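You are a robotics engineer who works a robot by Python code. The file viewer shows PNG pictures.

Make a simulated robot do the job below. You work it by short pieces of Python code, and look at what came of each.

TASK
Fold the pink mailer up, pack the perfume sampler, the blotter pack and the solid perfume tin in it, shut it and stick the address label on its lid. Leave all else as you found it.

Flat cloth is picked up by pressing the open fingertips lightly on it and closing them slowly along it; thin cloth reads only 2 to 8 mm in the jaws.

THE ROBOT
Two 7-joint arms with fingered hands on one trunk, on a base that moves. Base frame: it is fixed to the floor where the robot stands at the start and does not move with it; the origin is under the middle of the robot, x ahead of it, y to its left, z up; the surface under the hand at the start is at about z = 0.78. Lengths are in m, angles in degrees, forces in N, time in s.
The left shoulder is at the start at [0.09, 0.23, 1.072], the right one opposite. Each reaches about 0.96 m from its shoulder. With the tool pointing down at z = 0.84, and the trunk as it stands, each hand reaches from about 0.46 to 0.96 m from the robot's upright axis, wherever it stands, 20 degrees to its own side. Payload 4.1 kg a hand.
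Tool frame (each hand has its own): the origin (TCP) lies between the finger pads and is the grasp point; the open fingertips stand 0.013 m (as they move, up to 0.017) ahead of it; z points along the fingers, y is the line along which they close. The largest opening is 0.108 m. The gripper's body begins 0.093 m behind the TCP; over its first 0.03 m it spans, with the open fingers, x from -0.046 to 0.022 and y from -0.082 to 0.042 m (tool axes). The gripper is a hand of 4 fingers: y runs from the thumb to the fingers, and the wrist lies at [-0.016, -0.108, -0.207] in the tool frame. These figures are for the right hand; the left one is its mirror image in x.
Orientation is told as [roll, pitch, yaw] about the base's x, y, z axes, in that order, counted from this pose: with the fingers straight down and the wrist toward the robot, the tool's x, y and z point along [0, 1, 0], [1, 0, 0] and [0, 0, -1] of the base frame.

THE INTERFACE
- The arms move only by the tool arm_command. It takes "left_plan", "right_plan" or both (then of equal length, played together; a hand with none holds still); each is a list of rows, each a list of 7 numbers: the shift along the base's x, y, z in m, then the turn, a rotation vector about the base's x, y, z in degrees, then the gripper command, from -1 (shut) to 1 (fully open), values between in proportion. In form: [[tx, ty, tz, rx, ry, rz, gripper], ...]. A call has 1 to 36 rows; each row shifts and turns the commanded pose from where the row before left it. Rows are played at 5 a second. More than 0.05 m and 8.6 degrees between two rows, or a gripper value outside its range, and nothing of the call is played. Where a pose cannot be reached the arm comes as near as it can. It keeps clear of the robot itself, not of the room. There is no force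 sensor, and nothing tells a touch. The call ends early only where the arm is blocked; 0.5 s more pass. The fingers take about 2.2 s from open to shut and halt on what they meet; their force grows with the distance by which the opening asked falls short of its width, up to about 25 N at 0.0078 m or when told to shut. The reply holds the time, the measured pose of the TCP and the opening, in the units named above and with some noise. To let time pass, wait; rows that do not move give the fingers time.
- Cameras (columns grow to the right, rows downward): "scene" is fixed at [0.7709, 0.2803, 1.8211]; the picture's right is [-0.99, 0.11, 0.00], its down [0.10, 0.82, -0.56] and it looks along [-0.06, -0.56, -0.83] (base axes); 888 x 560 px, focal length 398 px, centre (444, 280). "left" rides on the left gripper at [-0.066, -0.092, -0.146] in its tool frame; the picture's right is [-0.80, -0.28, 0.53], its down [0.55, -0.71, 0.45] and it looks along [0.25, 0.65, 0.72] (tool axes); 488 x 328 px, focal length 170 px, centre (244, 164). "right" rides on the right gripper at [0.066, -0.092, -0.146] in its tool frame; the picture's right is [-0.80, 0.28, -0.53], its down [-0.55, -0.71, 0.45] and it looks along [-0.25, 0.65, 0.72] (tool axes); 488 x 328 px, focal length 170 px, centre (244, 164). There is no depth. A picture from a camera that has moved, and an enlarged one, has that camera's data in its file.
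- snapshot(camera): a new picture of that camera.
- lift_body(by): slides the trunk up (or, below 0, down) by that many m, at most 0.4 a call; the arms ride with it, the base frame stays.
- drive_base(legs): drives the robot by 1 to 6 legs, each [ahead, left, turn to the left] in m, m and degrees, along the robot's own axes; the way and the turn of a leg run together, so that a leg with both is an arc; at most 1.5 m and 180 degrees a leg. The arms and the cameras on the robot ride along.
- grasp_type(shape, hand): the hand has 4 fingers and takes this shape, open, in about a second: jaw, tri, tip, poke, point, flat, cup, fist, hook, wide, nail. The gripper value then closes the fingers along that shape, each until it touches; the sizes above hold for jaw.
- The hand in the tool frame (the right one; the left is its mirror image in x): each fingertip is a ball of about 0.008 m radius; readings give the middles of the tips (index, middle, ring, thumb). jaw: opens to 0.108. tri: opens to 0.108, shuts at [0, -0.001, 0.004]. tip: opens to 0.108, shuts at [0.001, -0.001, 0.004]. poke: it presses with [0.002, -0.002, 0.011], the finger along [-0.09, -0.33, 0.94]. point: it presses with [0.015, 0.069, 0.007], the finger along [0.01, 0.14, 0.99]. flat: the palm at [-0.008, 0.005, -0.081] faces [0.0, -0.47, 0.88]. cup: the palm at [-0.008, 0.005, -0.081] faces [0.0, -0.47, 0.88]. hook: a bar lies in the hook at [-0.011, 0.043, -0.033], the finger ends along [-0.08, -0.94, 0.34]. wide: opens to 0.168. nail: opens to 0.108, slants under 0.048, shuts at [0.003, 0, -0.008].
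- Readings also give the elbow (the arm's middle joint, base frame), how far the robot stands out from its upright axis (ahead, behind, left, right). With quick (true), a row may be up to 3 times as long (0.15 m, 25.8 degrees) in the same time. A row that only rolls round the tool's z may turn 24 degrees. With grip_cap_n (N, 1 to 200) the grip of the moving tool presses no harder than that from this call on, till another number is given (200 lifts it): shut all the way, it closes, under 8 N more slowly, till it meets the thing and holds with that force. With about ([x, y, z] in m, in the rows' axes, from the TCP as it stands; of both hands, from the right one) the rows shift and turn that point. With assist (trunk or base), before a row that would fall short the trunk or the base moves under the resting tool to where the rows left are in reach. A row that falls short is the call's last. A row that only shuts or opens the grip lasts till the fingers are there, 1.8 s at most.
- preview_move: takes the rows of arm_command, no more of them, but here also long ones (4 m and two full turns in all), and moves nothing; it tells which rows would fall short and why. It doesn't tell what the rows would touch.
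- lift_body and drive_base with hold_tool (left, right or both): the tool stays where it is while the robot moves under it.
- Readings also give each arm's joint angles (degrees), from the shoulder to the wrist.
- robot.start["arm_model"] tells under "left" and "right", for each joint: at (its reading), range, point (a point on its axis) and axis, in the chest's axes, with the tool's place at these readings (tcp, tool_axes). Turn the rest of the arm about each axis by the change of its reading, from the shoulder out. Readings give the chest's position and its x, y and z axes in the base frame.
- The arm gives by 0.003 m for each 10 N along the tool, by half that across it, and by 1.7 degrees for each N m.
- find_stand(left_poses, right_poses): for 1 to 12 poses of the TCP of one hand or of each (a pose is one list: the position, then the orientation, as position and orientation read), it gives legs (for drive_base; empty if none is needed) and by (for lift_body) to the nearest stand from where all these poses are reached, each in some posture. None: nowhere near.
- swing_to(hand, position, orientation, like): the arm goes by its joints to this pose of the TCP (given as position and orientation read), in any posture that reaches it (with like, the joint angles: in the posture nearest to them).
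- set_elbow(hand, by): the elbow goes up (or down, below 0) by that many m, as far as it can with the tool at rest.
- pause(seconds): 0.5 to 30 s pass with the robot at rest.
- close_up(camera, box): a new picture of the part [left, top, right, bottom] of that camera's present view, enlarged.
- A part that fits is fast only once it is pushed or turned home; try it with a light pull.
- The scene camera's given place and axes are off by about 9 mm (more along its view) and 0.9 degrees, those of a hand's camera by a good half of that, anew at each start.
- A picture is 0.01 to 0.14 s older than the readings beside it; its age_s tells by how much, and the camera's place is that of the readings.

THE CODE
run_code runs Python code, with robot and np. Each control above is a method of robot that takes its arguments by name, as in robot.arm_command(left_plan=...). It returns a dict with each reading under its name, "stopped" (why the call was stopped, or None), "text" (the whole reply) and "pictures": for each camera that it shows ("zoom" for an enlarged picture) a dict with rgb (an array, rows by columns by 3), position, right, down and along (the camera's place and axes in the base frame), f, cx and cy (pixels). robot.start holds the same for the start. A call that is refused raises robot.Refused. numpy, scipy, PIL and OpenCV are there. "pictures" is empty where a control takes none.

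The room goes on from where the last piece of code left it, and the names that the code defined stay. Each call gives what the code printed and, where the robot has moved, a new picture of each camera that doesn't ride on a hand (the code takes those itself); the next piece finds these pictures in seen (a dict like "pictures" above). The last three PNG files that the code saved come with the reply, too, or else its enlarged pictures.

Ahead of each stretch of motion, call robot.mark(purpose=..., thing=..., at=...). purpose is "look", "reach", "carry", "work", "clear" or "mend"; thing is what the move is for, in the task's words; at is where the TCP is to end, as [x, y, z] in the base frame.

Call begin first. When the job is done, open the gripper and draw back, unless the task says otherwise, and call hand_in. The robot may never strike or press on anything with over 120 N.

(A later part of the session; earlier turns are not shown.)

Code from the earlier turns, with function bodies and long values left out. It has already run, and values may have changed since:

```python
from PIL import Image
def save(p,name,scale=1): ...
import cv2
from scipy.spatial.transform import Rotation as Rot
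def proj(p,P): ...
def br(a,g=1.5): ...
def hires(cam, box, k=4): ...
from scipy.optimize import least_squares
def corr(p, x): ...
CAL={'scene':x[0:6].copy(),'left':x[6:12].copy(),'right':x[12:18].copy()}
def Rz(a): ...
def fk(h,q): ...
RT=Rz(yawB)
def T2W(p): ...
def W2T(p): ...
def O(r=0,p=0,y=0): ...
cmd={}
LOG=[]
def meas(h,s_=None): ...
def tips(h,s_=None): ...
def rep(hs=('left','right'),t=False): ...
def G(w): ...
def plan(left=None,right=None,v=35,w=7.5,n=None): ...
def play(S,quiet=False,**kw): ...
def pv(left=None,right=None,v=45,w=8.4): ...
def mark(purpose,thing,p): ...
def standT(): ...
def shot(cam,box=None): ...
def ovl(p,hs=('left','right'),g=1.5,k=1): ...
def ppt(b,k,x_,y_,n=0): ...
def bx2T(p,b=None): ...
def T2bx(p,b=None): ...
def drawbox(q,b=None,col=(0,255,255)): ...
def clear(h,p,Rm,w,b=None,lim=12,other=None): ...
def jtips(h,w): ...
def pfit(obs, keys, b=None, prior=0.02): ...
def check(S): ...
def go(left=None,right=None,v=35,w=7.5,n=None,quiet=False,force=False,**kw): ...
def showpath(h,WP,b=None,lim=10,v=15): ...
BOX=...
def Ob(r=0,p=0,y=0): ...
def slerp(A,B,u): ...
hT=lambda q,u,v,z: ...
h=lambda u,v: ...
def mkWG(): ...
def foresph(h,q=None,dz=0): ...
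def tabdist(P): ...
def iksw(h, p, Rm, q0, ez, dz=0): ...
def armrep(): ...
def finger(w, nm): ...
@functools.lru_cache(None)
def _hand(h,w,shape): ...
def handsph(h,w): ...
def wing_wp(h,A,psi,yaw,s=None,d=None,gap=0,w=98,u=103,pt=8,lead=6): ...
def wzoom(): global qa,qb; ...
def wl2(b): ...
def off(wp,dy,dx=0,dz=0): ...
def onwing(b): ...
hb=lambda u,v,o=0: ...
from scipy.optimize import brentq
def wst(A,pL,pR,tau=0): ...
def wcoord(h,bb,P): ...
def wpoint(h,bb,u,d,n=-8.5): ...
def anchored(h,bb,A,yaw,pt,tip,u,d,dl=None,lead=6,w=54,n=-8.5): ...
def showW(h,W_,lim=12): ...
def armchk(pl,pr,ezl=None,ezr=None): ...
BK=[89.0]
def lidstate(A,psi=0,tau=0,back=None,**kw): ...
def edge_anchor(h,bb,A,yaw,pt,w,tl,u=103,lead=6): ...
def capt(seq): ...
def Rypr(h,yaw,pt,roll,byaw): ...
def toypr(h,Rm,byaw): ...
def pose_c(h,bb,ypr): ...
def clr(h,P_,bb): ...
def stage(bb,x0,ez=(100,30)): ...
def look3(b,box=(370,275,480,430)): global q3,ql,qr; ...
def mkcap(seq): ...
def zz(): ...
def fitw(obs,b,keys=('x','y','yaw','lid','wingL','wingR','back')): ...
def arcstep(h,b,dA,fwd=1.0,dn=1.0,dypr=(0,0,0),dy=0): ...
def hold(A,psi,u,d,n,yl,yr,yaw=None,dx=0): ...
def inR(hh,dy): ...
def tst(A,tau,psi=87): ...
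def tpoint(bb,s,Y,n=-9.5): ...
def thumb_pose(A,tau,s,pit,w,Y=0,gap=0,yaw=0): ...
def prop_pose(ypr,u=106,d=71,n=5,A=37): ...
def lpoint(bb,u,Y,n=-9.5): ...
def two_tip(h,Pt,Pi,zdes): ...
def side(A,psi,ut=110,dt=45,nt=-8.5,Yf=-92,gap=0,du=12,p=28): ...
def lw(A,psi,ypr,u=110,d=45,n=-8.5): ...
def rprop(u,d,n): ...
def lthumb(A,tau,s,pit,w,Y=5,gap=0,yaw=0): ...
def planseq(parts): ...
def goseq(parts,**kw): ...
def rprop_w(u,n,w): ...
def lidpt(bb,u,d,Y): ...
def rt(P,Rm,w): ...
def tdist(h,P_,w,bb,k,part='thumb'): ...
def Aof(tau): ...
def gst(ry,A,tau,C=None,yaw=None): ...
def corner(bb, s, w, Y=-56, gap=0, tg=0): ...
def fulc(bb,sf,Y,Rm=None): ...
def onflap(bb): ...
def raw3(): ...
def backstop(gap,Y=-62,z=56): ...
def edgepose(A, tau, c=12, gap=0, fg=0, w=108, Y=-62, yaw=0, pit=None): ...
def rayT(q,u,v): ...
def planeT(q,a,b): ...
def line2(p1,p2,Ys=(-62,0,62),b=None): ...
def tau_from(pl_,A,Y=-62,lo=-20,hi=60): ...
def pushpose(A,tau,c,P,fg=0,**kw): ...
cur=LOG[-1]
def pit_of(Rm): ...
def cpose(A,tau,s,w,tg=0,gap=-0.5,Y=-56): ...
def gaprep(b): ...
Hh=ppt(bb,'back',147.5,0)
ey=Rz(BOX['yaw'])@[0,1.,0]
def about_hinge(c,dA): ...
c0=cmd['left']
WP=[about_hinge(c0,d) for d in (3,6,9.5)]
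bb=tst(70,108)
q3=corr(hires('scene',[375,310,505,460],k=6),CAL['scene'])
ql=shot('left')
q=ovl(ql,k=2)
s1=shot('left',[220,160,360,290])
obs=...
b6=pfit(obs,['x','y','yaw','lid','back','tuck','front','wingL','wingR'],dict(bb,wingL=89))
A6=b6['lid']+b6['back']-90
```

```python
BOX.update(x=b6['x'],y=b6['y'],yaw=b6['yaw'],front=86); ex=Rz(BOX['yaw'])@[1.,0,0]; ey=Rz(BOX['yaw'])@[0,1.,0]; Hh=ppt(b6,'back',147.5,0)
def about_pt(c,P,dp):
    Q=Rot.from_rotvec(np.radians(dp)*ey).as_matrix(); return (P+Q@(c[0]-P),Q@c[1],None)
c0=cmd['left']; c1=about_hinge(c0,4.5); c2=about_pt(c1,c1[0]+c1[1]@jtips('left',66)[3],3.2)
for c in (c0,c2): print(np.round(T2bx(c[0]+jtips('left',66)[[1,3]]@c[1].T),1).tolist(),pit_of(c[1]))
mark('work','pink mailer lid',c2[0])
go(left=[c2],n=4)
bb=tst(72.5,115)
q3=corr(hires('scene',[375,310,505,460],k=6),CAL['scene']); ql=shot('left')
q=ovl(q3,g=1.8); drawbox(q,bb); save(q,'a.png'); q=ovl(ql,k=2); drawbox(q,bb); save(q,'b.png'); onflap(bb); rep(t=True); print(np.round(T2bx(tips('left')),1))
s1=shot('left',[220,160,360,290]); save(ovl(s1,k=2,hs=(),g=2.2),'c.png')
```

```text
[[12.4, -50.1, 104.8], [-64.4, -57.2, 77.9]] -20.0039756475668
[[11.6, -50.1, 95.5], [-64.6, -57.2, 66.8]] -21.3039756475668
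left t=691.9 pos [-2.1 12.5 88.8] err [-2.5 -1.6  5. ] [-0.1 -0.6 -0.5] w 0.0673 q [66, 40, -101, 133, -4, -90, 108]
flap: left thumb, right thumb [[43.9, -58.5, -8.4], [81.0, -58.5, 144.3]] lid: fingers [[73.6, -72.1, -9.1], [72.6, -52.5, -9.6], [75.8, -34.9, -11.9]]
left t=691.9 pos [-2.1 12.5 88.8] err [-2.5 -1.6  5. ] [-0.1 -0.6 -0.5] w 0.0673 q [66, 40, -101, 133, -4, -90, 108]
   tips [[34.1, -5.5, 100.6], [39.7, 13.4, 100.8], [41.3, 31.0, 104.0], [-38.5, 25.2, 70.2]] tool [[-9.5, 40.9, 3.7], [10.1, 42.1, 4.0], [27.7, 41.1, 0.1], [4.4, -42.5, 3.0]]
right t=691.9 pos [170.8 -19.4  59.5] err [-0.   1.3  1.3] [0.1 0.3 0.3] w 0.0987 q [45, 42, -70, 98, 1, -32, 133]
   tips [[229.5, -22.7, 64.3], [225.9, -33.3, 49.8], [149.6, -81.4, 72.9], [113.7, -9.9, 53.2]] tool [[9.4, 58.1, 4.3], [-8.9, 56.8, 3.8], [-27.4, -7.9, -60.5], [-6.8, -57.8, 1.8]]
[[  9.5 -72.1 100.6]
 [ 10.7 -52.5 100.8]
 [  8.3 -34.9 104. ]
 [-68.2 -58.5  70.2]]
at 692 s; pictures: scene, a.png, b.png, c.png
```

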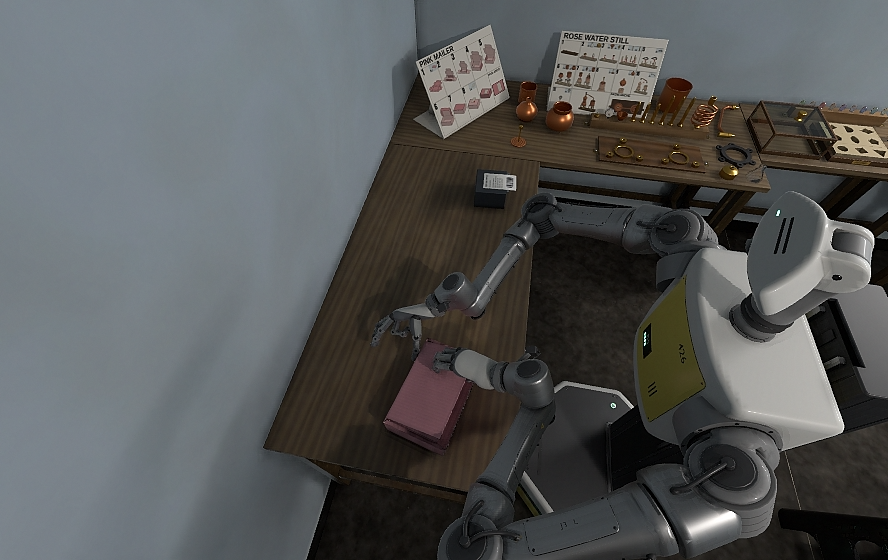

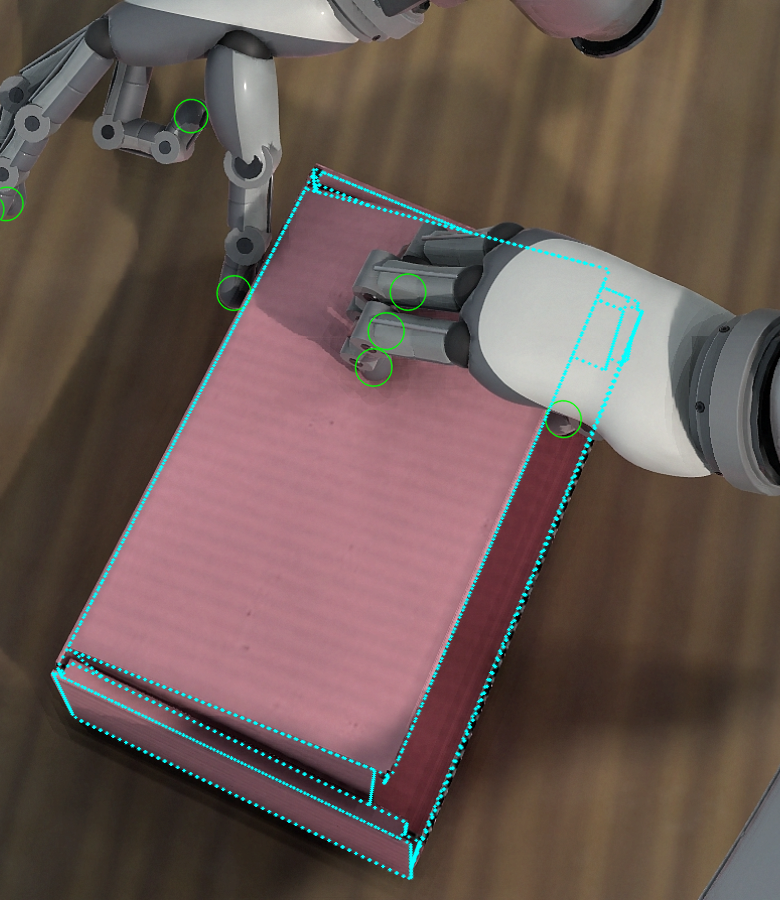

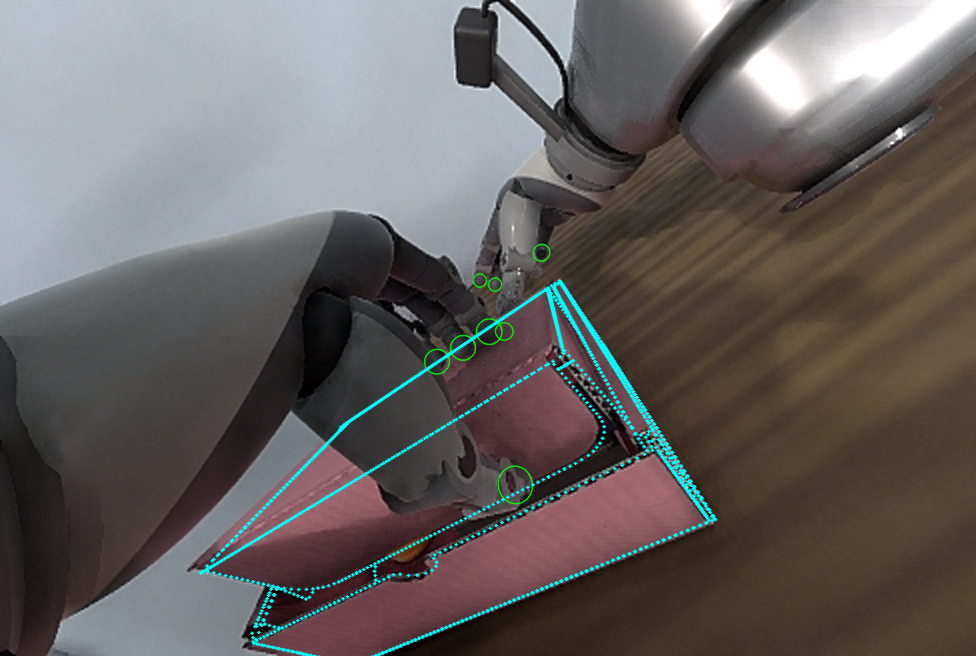

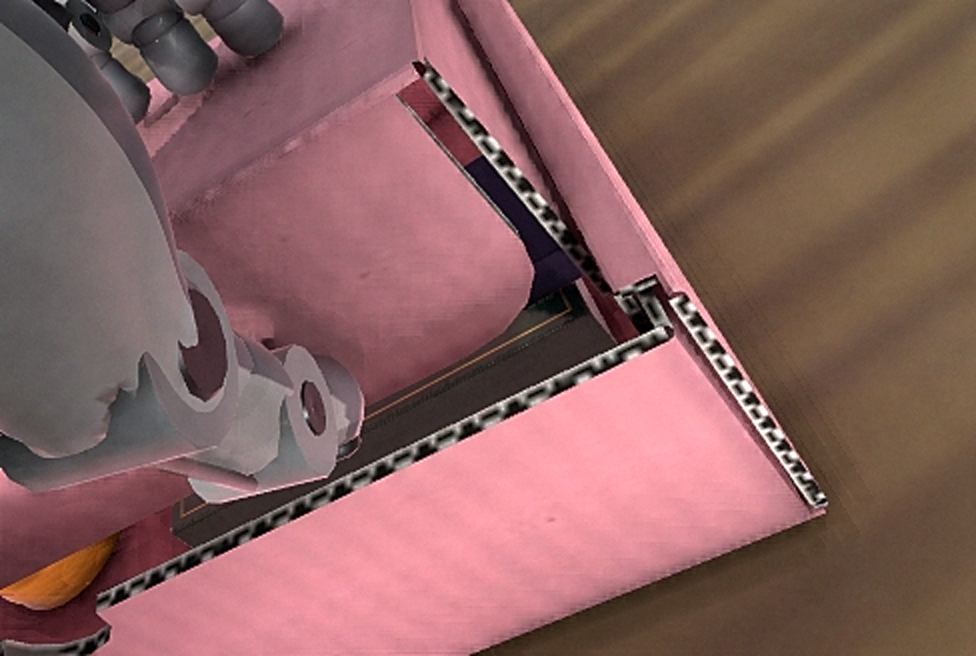

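```python
def tf(Pt,Pf,Y=-57):
    # left pose from thumb (X,z) and middle fingertip (X,z) in the box frame
    Pt=np.array(Pt,float); Pf=np.array(Pf,float); d=np.linalg.norm(Pf-Pt)
    w=brentq(lambda w:np.hypot(*(jtips('left',w)[1]-jtips('left',w)[3])[1:])-d,2,108.001); t=jtips('left',w); L=t[1]-t[3]
    v=Rz(BOX['yaw'])@np.array([Pf[0]-Pt[0],0,Pf[1]-Pt[1]])/d
    Rm=Rot.align_vectors([ey,v],[[1,0,0.],np.r_[0,L[1:]]/np.hypot(L[1],L[2])])[0].as_matrix()
    return (bx2T((Pt[0],Y,Pt[1]))-Rm@t[3],Rm,G(w))
R1=tf((-68,77),(12,90.5)); R1=(R1[0],R1[1],None); R2=tf((-81,84),(10.5,88)); R3=tf((-97,88),(7,86))
for c in (R1,R2,R3): print(np.round(c[0]),round(pit_of(c[1]),1),c[2] and round(54*(c[2]+1)))
mark('work','pink mailer lid',R3[0])
goseq([dict(left=[R1],n=3),dict(left=[R2],n=2),dict(left=[R3],n=2)])
bb=tst(77,95)
q3=corr(hires('scene',[375,310,505,460],k=6),CAL['scene']); ql=shot('left')
q=ovl(q3,g=1.8); drawbox(q,bb); save(q,'a.png'); q=ovl(ql,k=2); drawbox(q,bb); save(q,'b.png'); onflap(bb); rep(t=True); print(np.round(T2bx(tips('left')),1))
```

```text
[-1. 14. 87.] -10.3 None
[-8. 15. 89.] -3.1 76
[-17.  16.  90.] 0.6 89
left t=693.8 pos [-16.7  14.5  92.6] err [ 0.7 -1.6  2.6] [ 0.2 -0.5 -0.1] w 0.0907 q [75, 42, -93, 135, 30, -84, 103]
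flap: left thumb, right thumb [[17.0, -58.5, -24.3], [28.6, -58.0, 159.2]] lid: fingers [[72.2, -72.8, -0.9], [70.8, -55.1, -2.0], [72.9, -36.0, -7.2]]
left t=693.8 pos [-16.7  14.5  92.6] err [ 0.7 -1.6  2.6] [ 0.2 -0.5 -0.1] w 0.0907 q [75, 42, -93, 135, 30, -84, 103]
   tips [[31.4, -5.6, 86.9], [36.9, 11.3, 87.7], [40.3, 30.1, 93.3], [-64.7, 31.3, 90.0]] tool [[-8.8, 51.4, 5.6], [8.9, 52.9, 4.9], [28.0, 52.0, -0.6], [5.4, -50.6, 2.7]]
right t=693.8 pos [170.2 -18.8  59.7] err [-0.6  1.9  1.5] [0.1 0.4 0.3] w 0.0984 q [46, 43, -70, 99, 2, -32, 134]
   tips [[228.9, -22.0, 64.4], [225.2, -32.7, 49.9], [149.0, -80.8, 73.1], [110.8, -8.8, 52.9]] tool [[9.4, 58.1, 4.3], [-8.9, 56.8, 3.8], [-27.4, -7.9, -60.5], [-7.3, -60.1, 2.2]]
[[  6.9 -72.8  86.9]
 [  8.4 -55.1  87.7]
 [  7.6 -36.   93.3]
 [-95.1 -58.5  90. ]]
at 694 s; pictures: scene, a.png, b.png
```

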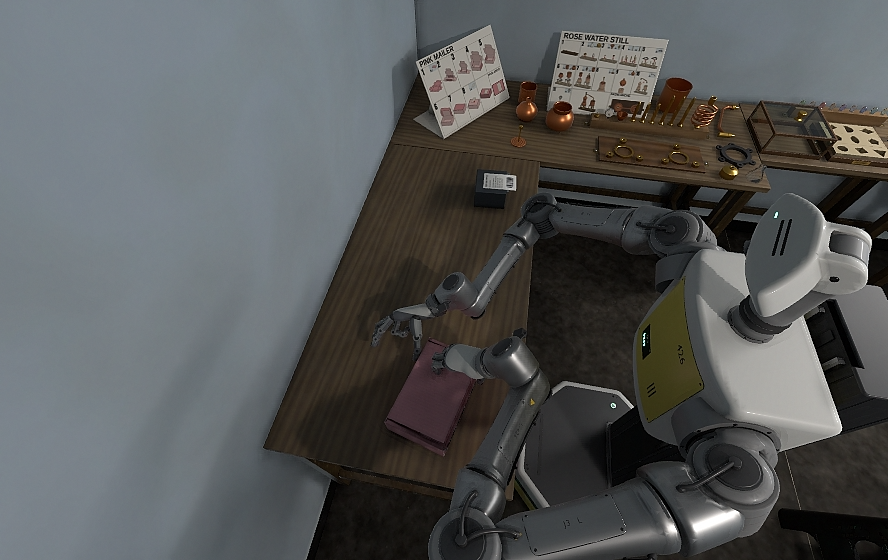

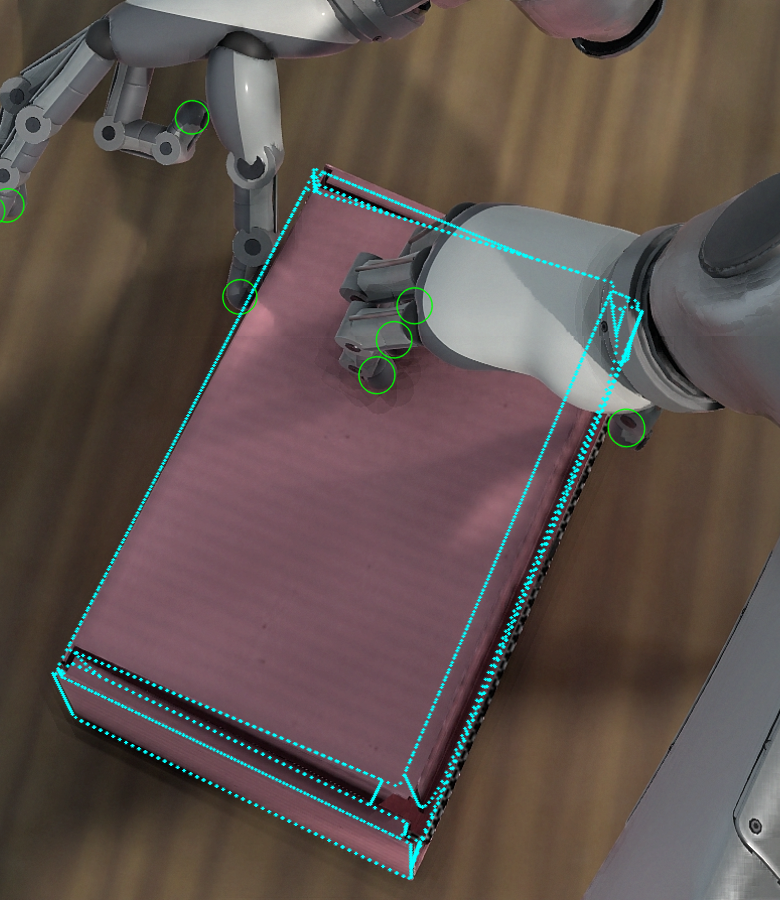

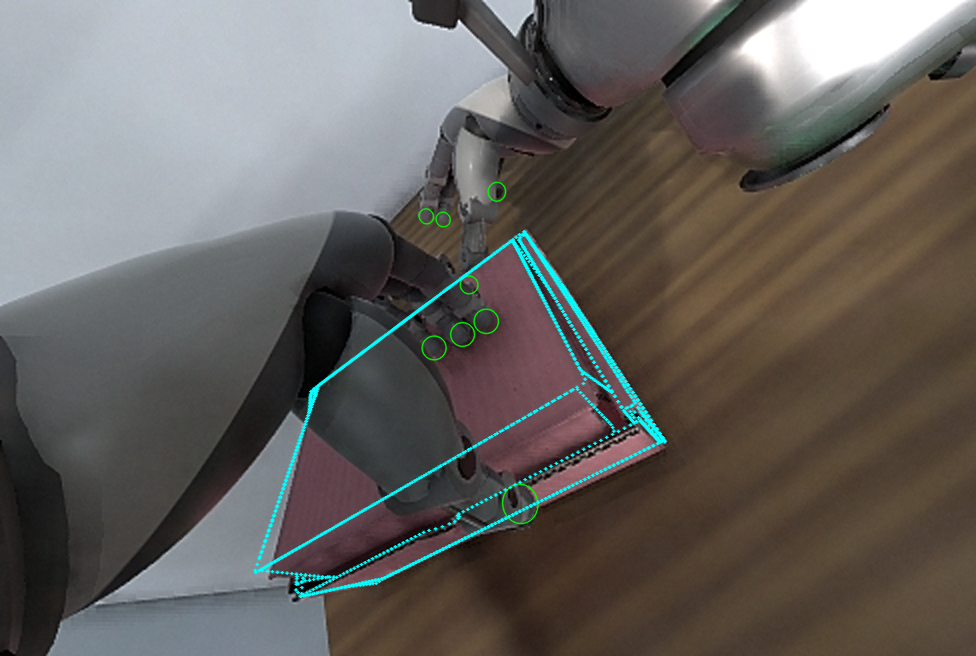

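```python
P1=tf((-103.5,80),(0,73.5)); P1=(P1[0],P1[1],None)
pr_=(cmd['right'][0]+ex*10,None,None)
mark('work','pink mailer lid',P1[0])
go(left=[P1],right=[pr_],n=4)
bb=tst(90,88)
look3(bb,(375,310,505,460)); onflap(bb); rep(t=True); print(np.round(T2bx(tips('left')),1)); Image.fromarray(br(q3['rgb'],1.8)).save('c.png')
```

```text
left t=695.1 pos [-21.6  17.1  83.1] err [ 2.2 -0.5  3.3] [ 0.  -0.9 -0.4] w 0.0919 q [74, 42, -93, 134, 32, -83, 102]
right t=695.1 pos [179.3 -21.7  58.3] err [-1.2  1.3  0.1] [0.1 0.4 0.3] w 0.1001 q [46, 43, -70, 97, 3, -30, 133]
flap: left thumb, right thumb [[-10.9, -56.6, -30.3], [12.2, -57.0, 169.9]] lid: fingers [[75.8, -71.7, -5.7], [71.4, -53.4, -6.2], [74.7, -34.9, -12.0]]
left t=695.1 pos [-21.6  17.1  83.1] err [ 2.2 -0.5  3.3] [ 0.  -0.9 -0.4] w 0.0919 q [74, 42, -93, 134, 32, -83, 102]
   tips [[26.1, -3.2, 75.5], [34.5, 13.6, 76.0], [35.4, 32.3, 81.8], [-71.5, 34.8, 81.7]] tool [[-8.8, 51.4, 5.6], [9.5, 55.7, 5.0], [28.0, 52.0, -0.6], [5.6, -52.5, 3.4]]
right t=695.1 pos [179.3 -21.7  58.3] err [-1.2  1.3  0.1] [0.1 0.4 0.3] w 0.1001 q [46, 43, -70, 97, 3, -30, 133]
   tips [[238.1, -24.9, 63.0], [234.4, -35.6, 48.5], [158.2, -83.7, 71.7], [122.7, -10.4, 51.7]] tool [[9.4, 58.1, 4.3], [-8.9, 56.8, 3.8], [-27.4, -7.9, -60.5], [-6.1, -57.7, 3.5]]
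[[   1.2  -71.7   75.5]
 [   5.6  -53.4   76. ]
 [   2.3  -34.9   81.8]
 [-102.4  -56.6   81.7]]
at 695 s; pictures: scene, a.png, b.png, c.png
```

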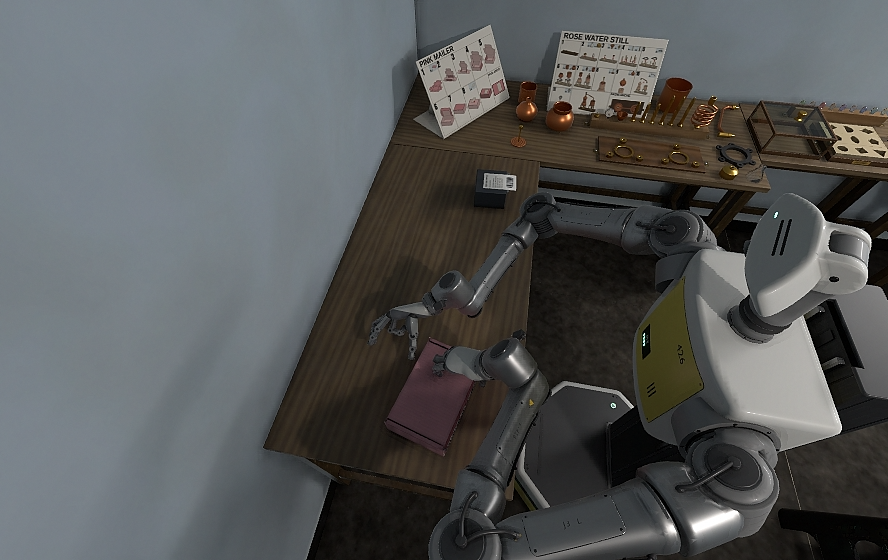

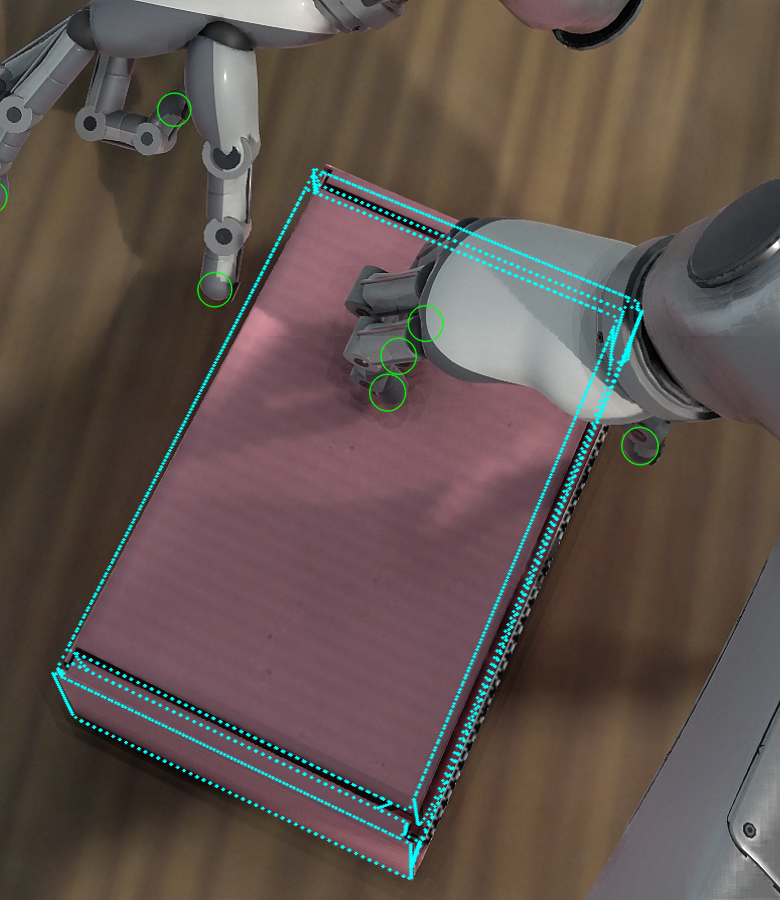

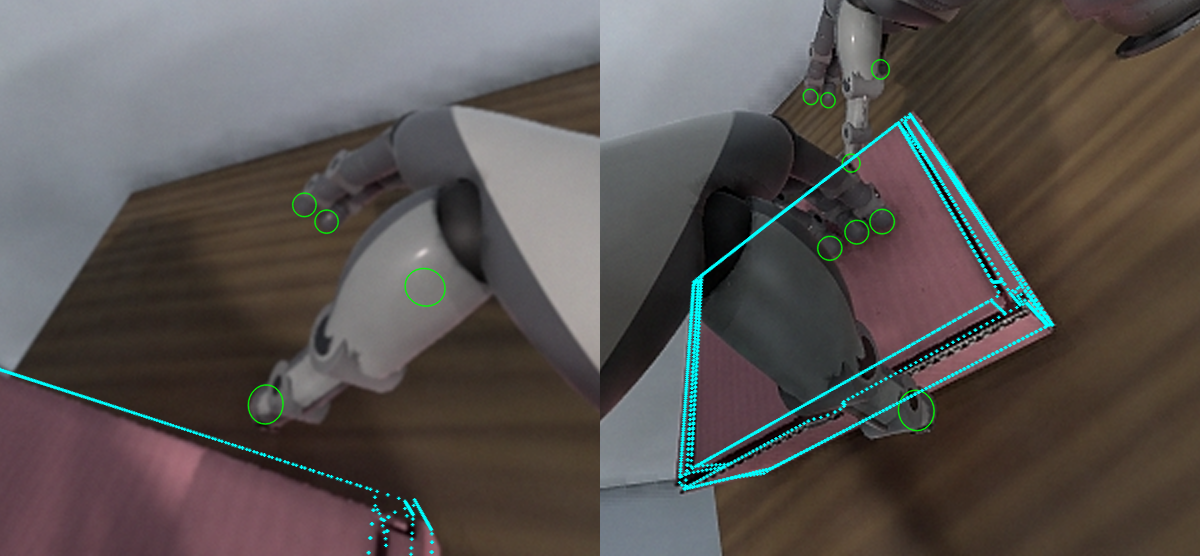

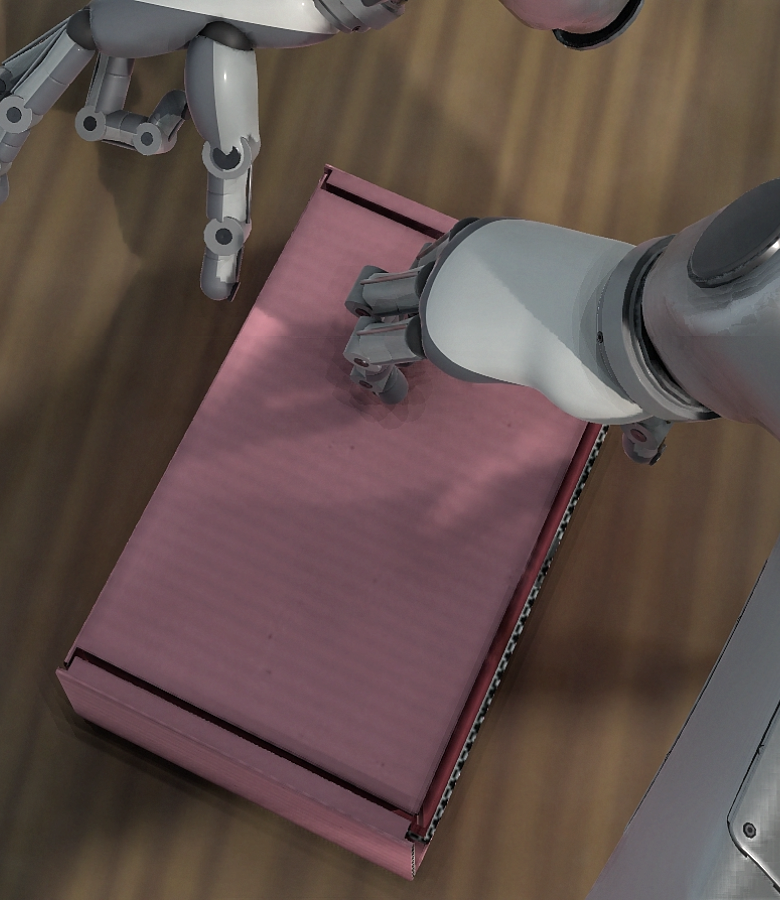

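```python
s1=shot('left',[225,150,345,260])
obs=[(q3,'lid',(297,110),(421,812)),(q3,'lid',(147.5,110),(75,647)),(q3,'base',(76,120.5),(77,716)),(q3,'base',(-76,120.5),(413,879)),(q3,'sideR',(78,-192),(329,165)),(q3,'sideL',(78,192),(56,670)),(q3,'front',(-147,118),(426,841)),(q3,'lid',(147.5,-110),(318,188)),(q3,'sideL',(-78,192),(414,843))]
b7=pfit(obs,['x','y','yaw','lid','back','front'],bb); print('A',b7['lid']+b7['back']-90)
save(ovl(s1,k=2,hs=(),g=2.2),'a.png')
sc=corr(hires('scene',[410,20,520,145],k=7),CAL['scene']); Image.fromarray(br(sc['rgb'],1.3)).save('b.png')
sl=corr(hires('scene',[465,160,535,215],k=12),CAL['scene']); Image.fromarray(br(sl['rgb'],1.5)).save('c.png')
```

```text
{'x': 38.2, 'y': 66.0, 'yaw': -13.7, 'lid': 88.7, 'back': 90.7, 'front': 85.5} res mm [1.7 1.  3.  1.4 2.6 1.2 0.5 0.8 0.3]
A 89.40872270594423
at 695 s; pictures: a.png, b.png, c.png
```

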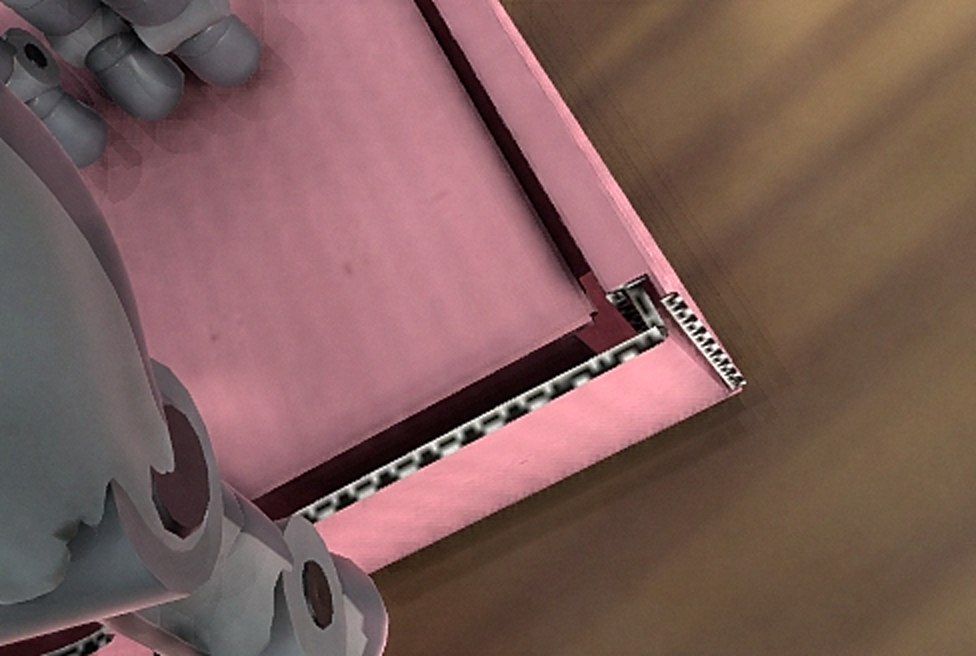

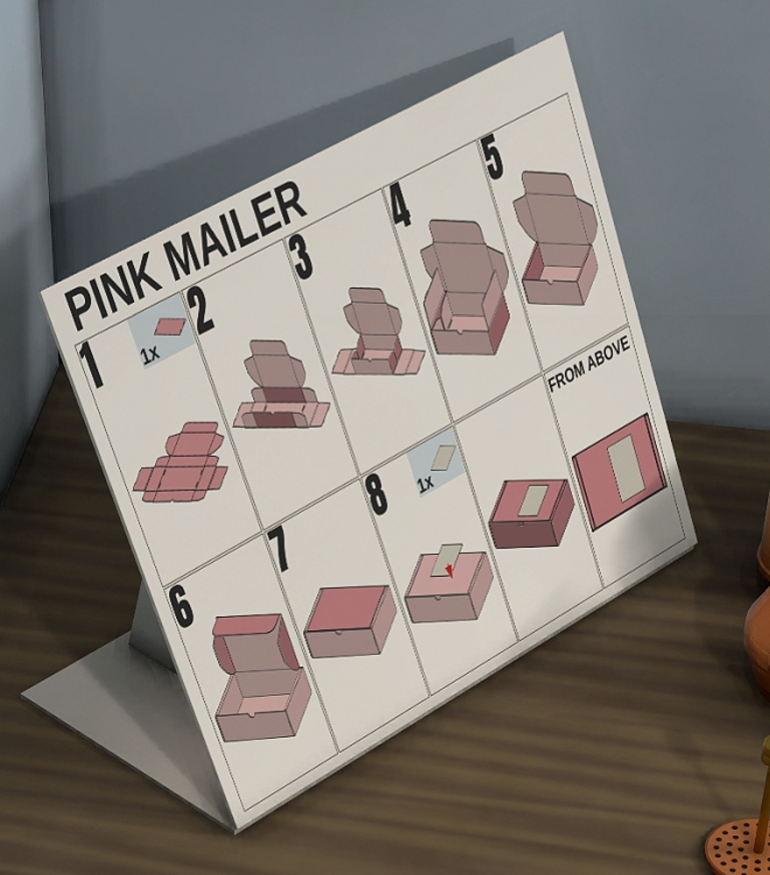

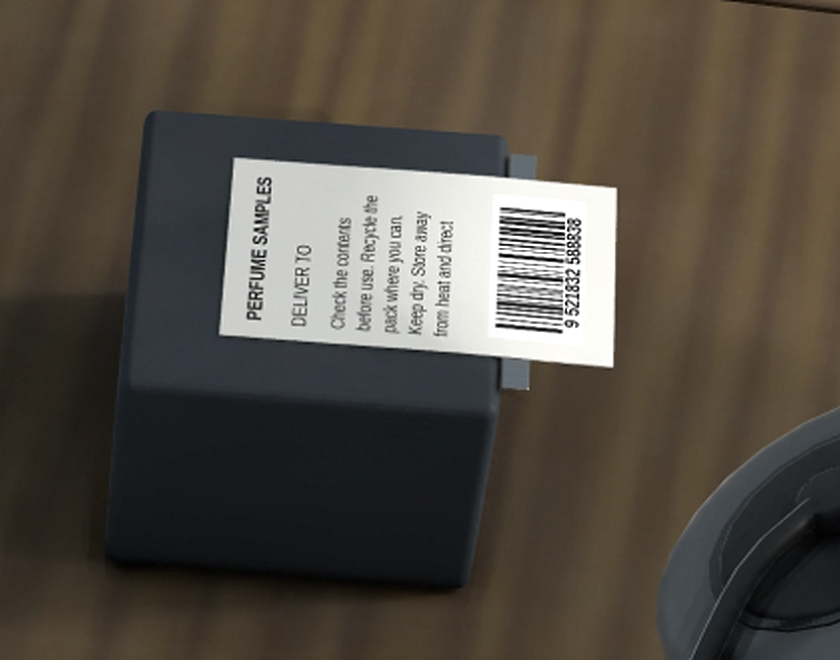

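```python
BOX.update(x=b7['x'],y=b7['y'],yaw=b7['yaw'],front=85.5); BK[0]=90.5; ex=Rz(BOX['yaw'])@[1.,0,0]; ey=Rz(BOX['yaw'])@[0,1.,0]
bc=tst(89.5,88)
for nm_,uv in [('far right',(234,158)),('far left',(219,335)),('near right',(617,188)),('near left',(612,367)),('bar right',(537,156)),('bar left',(528,390)),('body nr',(503,137)),('body nl',(494,402))]:
    print(nm_,np.round(hT(sl,*uv,71),1),np.round(hT(sl,*uv,66),1))
LY=4.9; Lend=np.array([-88.5,-716.5,71.]); lx=Rz(LY)@[1.,0,0]
for pit in (-65,-70,-75,-80,-85):
    Rm=O(0,pit,LY); p=Lend+12*lx-Rm@[0,0,3.5]
    print(pit,np.round(p),clear('right',p,Rm,30,bc,lim=25))
    for ez in (100,200):
        q=iksw('right',p,Rm,np.array([0,60,-40,70,0,-30,100.]),ez); print('   ez',ez,np.round(q).astype(int),'table',round(tabdist(foresph('right',q))-42))
bs=[np.round(standT(s_)[0]) if False else None for s_ in LOG[:1]]
print([k for k in cur.keys()])
```

```text
far right [  28.7 -745.7   71. ] [  29.1 -751.5   66. ]
far left [  22.5 -669.3   71. ] [  22.9 -674.7   66. ]
near right [ -85.5 -754.3   71. ] [ -85.7 -760.1   66. ]
near left [ -91.2 -677.8   71. ] [ -91.4 -683.2   66. ]
bar right [ -60.6 -763.8   71. ] [ -60.6 -769.7   66. ]
bar left [ -68.2 -663.7   71. ] [ -68.3 -669.1   66. ]
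body nr [ -49.6 -770.3   71. ] [ -49.6 -776.3   66. ]
body nl [ -59.1 -656.9   71. ] [ -59.2 -662.3   66. ]
-65 [ -80. -716.   72.] 
   ez 100 [-13  36  51  79 131 -55 -87] table 104
   ez 200 [ -24   56   25   69 -181  -50  243] table 104
-70 [ -80. -716.   72.] 
   ez 100 [-13  38  29  62 -17  58  59] table 71
   ez 200 [ -22   57   20   63 -171  -56  236] table 94
-75 [ -80. -716.   72.] 
   ez 100 [-12  38  25  59  -9  62  53] table 64
   ez 200 [ -19   58   13   57 -162  -64  230] table 86
-80 [ -80. -716.   72.] 
   ez 100 [ -10   37   49   63 -208  -66  254] table 79
   ez 200 [ -15   59    4   50 -152  -72  226] table 79
-85 [ -80. -716.   71.] flange/TABLE 19
   ez 100 [  -7   37   49   57 -204  -72  250] table 72
   ez 200 [ -10   61   -7   43 -141  -82  223] table 72
['stopped', 'text', 'time', 'left_position', 'left_orientation', 'left_grip_width', 'left_shape', 'left_fingertips', 'left_joint angles', 'left_elbow', 'right_position', 'right_orientation', 'right_grip_width', 'right_shape', 'right_fingertips', 'right_joint angles', 'right_elbow', "left joints allow a turn about the tool's z of", "right joints allow a turn about the tool's z of", 'trunk travel left (down, up)', 'robot x, y, heading', 'stands out', 'chest position', 'chest axes']
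at 695 s; pictures: none, as the robot has not moved
```

```python
def follow(h,WP,q0=None,start=None,wq=(1,1,1,1,1,1,1),show=True):
    q=np.array(q0 if q0 is not None else cur[h+'_joint angles'],float); p0,R0=start or cmd[h]; out=[]
    Cx=np.array(cur['chest axes']).T; c=np.array(cur['chest position'])
    for p1,R1,*_ in WP:
        R1=R0 if R1 is None else R1; n=int(max(np.linalg.norm(p1-p0)/40,np.degrees(Rot.from_matrix(R1@R0.T).magnitude())/8))+1; tm=1e9
        for t in np.linspace(0,1,n+1)[1:]:
            p=p0+(p1-p0)*t; Rm=slerp(R0,R1,t); qq=q.copy()
            def r_(x):
                pp,RR,pts,_=fk(h,x); return np.r_[W2T(Cx@pp+c)-p,3*np.degrees(Rot.from_matrix(RT.T@Cx@RR@Rm.T).as_rotvec()),0.03*(x-qq)*wq]
            q=least_squares(r_,q).x; tm=min(tm,tabdist(foresph(h,q))-42)
        el=W2T(Cx@fk(h,q)[2][3]+c)
        if show: print(np.round(p1),'q',np.round(q).astype(int).tolist(),'elbow',np.round(el),'table %.0f'%tm)
        p0,R0=p1,R1
    return q
RL=O(0,-72,LY); pG=Lend+12*lx-RL@[0,0,3.5]
Rc=cmd['right'][1]
WPR=[(np.array([185,-110,115.]),slerp(Rc,RL,0.1),None),(np.array([20,-430,170.]),slerp(Rc,RL,0.55),None),(np.array([-125,-690,110.]),RL,G(34)),(pG-45*lx,RL,None),(pG,RL,None)]
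qg=follow('right',WPR); print(robot.start['arm_model']['right']['range'])
pv(right=WPR)
RPl=Ob(0,-62,0); pP=bx2T((-48,0,94))
WP2=[(pG-30*lx+[0,0,70],RL,None),(np.array([-50,-300,170.]),slerp(RL,RPl,0.5),None),(pP+[0,0,60],RPl,None),(pP,RPl,None)]
qp=follow('right',WP2,qg,(pG,RL))
print(sorted(set((round(W2T([*s_['robot x, y, heading'][:2],0])[0],-1),round(W2T([*s_['robot x, y, heading'][:2],0])[1],-1)) for s_ in LOG if 'robot x, y, heading' in s_)), cur['stands out'])
```

```text
[ 185. -110.  115.] q [46, 55, -68, 104, 1, -31, 132] elbow [-195. -500.  255.] table 79
[  20. -430.  170.] q [-20, 62, 1, 112, -50, -3, 135] elbow [-522. -575.  216.] table 108
[-125. -690.  110.] q [-15, 29, 44, 73, -33, 60, 71] elbow [-530. -442.   73.] table 76
[-125. -720.   72.] q [-11, 32, 43, 59, -31, 67, 66] elbow [-503. -460.   80.] table 109
[ -80. -716.   72.] q [-7, 33, 40, 57, -32, 65, 65] elbow [-472. -463.   79.] table 65
[[-66.0, 170.0], [-23.0, 147.0], [-147.0, 147.0], [2.0, 144.0], [-164.0, 164.0], [-115.0, 115.0], [-172.0, 172.0]]
20 rows: every row is in reach
right fingertips at the last pose, as now bent (base frame): [[0.426, -0.749, 0.91], [0.422, -0.768, 0.91], [0.339, -0.767, 0.867], [0.386, -0.757, 0.8]]
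[-110. -718.  142.] q [-13, 34, 44, 70, -32, 59, 74] elbow [-515. -470.   89.] table 79
[ -50. -300.  170.] q [-25, 9, -2, 130, -74, -5, 82] elbow [-594. -289.   35.] table 71
[ -8.  77. 154.] q [-13, -24, -43, 97, -117, -45, 82] elbow [-499.  -63.   51.] table 49
[-8. 77. 94.] q [-11, -19, -42, 90, -119, -50, 92] elbow [-491.  -93.   36.] table 9
[(np.float64(-680.0), np.float64(90.0)), (np.float64(-540.0), np.float64(400.0)), (np.float64(-520.0), np.float64(-0.0))] [0.776, 0.289, 0.466, 0.512]
at 695 s; pictures: scene
```

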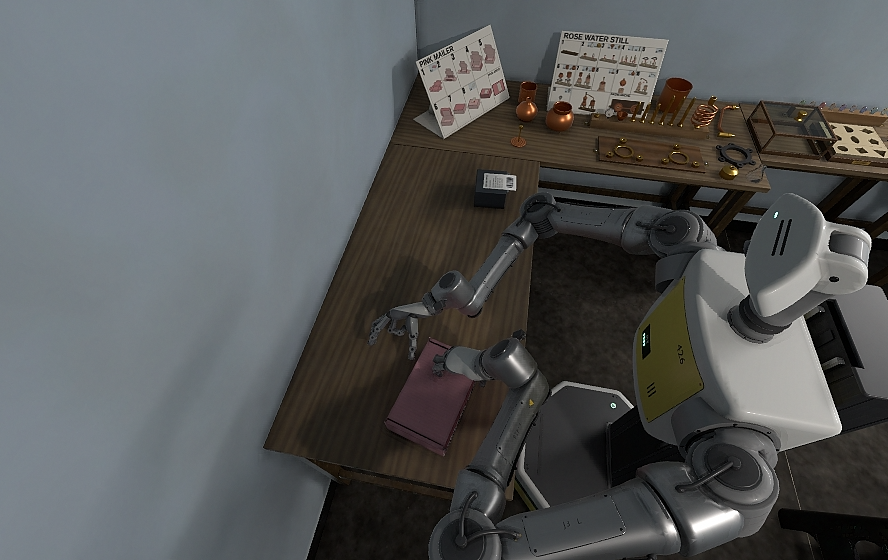

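```python
WPR=[(np.array([190,-100,115.]),slerp(Rc,RL,0.08),None),(np.array([20,-420,170.]),slerp(Rc,RL,0.55),G(70)),(np.array([-128,-670,115.]),RL,G(36)),(pG-42*lx+[0,0,-1],RL,None)]
showpath('right',WPR,bc,lim=15,v=25)
LP=[(cmd['left'][0]+[-4,3,25],None,None),(cmd['left'][0]+[5,35,100],Ob(0,8,0),None)]
S=plan(LP,WPR,v=42,w=8)
# the left is done after the first rows
n=len(S['right']); SL=plan(left=LP,n=7)['left']; S['left']=list(SL)+[SL[-1]]*(n-7)
print(n,check(S))
mark('reach','address label',WPR[-1][0])
play(S); armrep()
look3(bc,(375,310,505,460))
qr=shot('right'); save(ovl(qr,k=2,hs=('right',)),'c.png')
```

```text
20 True
left t=699.6 pos [-20.1  50.6 179.7] err [-1.4 -2.1 -0.1] [-0.1  0.1 -0.2] w 0.0908 q [84, 52, -84, 139, 55, -80, 95]
right t=699.6 pos [-124.3 -717.4   73. ] err [-2.6  2.   1.9] [-0.1  0.3  0. ] w 0.0356 q [-10, 30, 46, 60, -35, 68, 68]
elbows [-104.  429.  437.] [-502. -457.   78.] table 322 112 each other 635
at 700 s; pictures: scene, a.png, b.png, c.png
```

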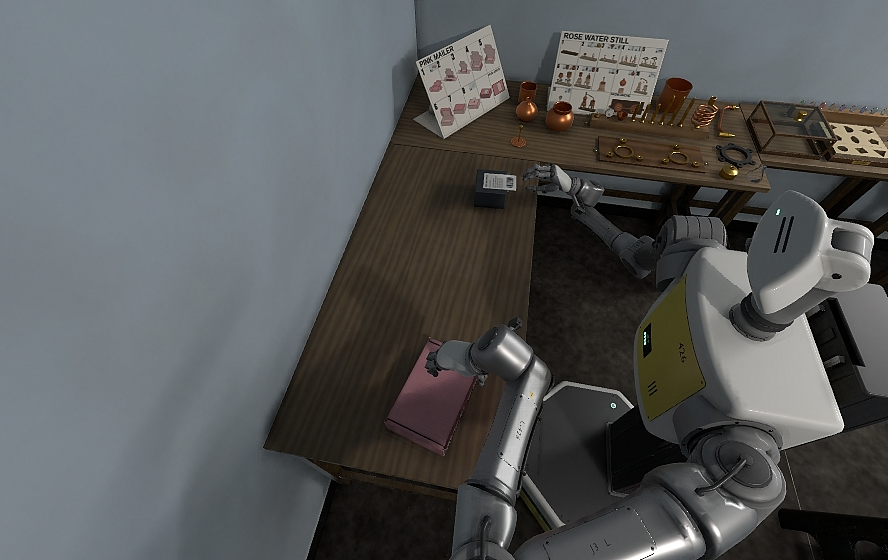

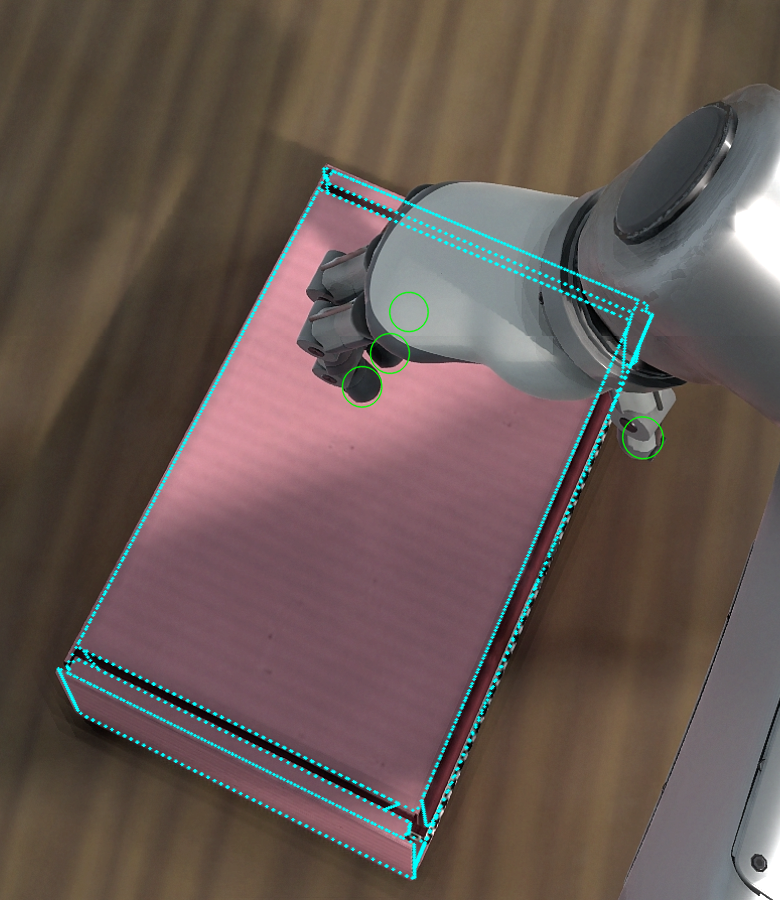

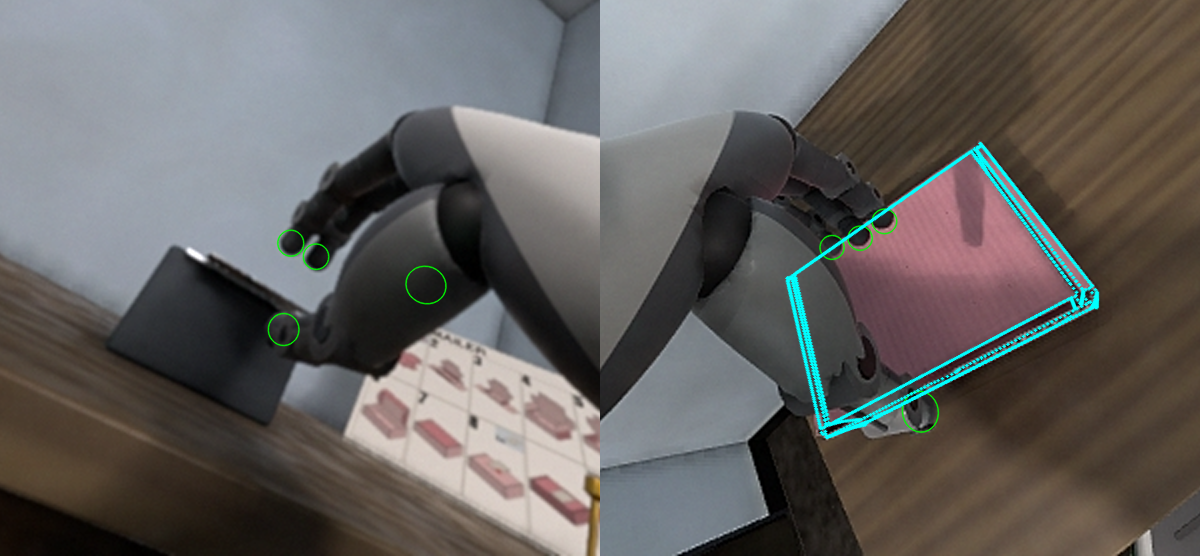

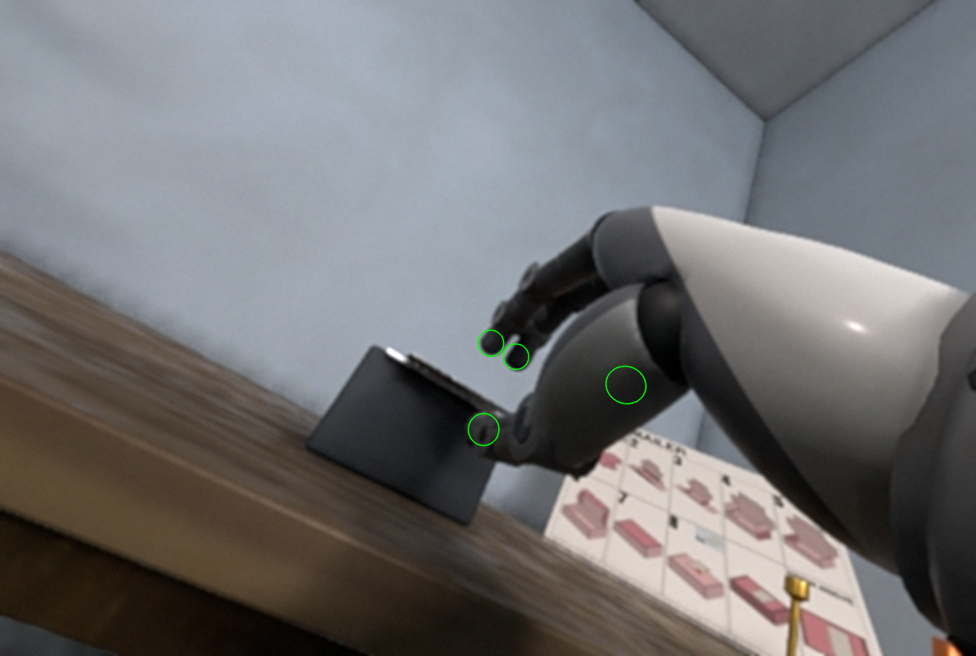

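```python
s1=shot('right',[175,155,275,235]); q=ovl(s1,k=2,hs=('right',),g=2.5)
ly=Rz(LY)@[0,1.,0]
for P in [Lend+38.5*ly,Lend-38.5*ly,Lend,np.array([-68.2,-663.7,71]),np.array([-59.1,-656.9,71])]:
    uv=proj(q,T2W(P)); cv2.circle(q['rgb'],tuple(np.round(uv).astype(int).tolist()),4,(255,0,0),-1)
save(q,'a.png'); save(ovl(s1,k=2,hs=(),g=2.5),'b.png')
sl=corr(hires('scene',[480,155,560,210],k=11),CAL['scene']); save(ovl(sl,hs=('right',)),'c.png'); print(np.round(W2T(s1['position'])),np.round(tips('right'),1))
```

```text
[-294. -668.   27.] [[-113.  -707.4   95.1]
 [-111.9 -725.    96.6]
 [-181.7 -749.8   84.5]
 [-129.4 -720.4   48.6]]
at 700 s; pictures: a.png, b.png, c.png
```

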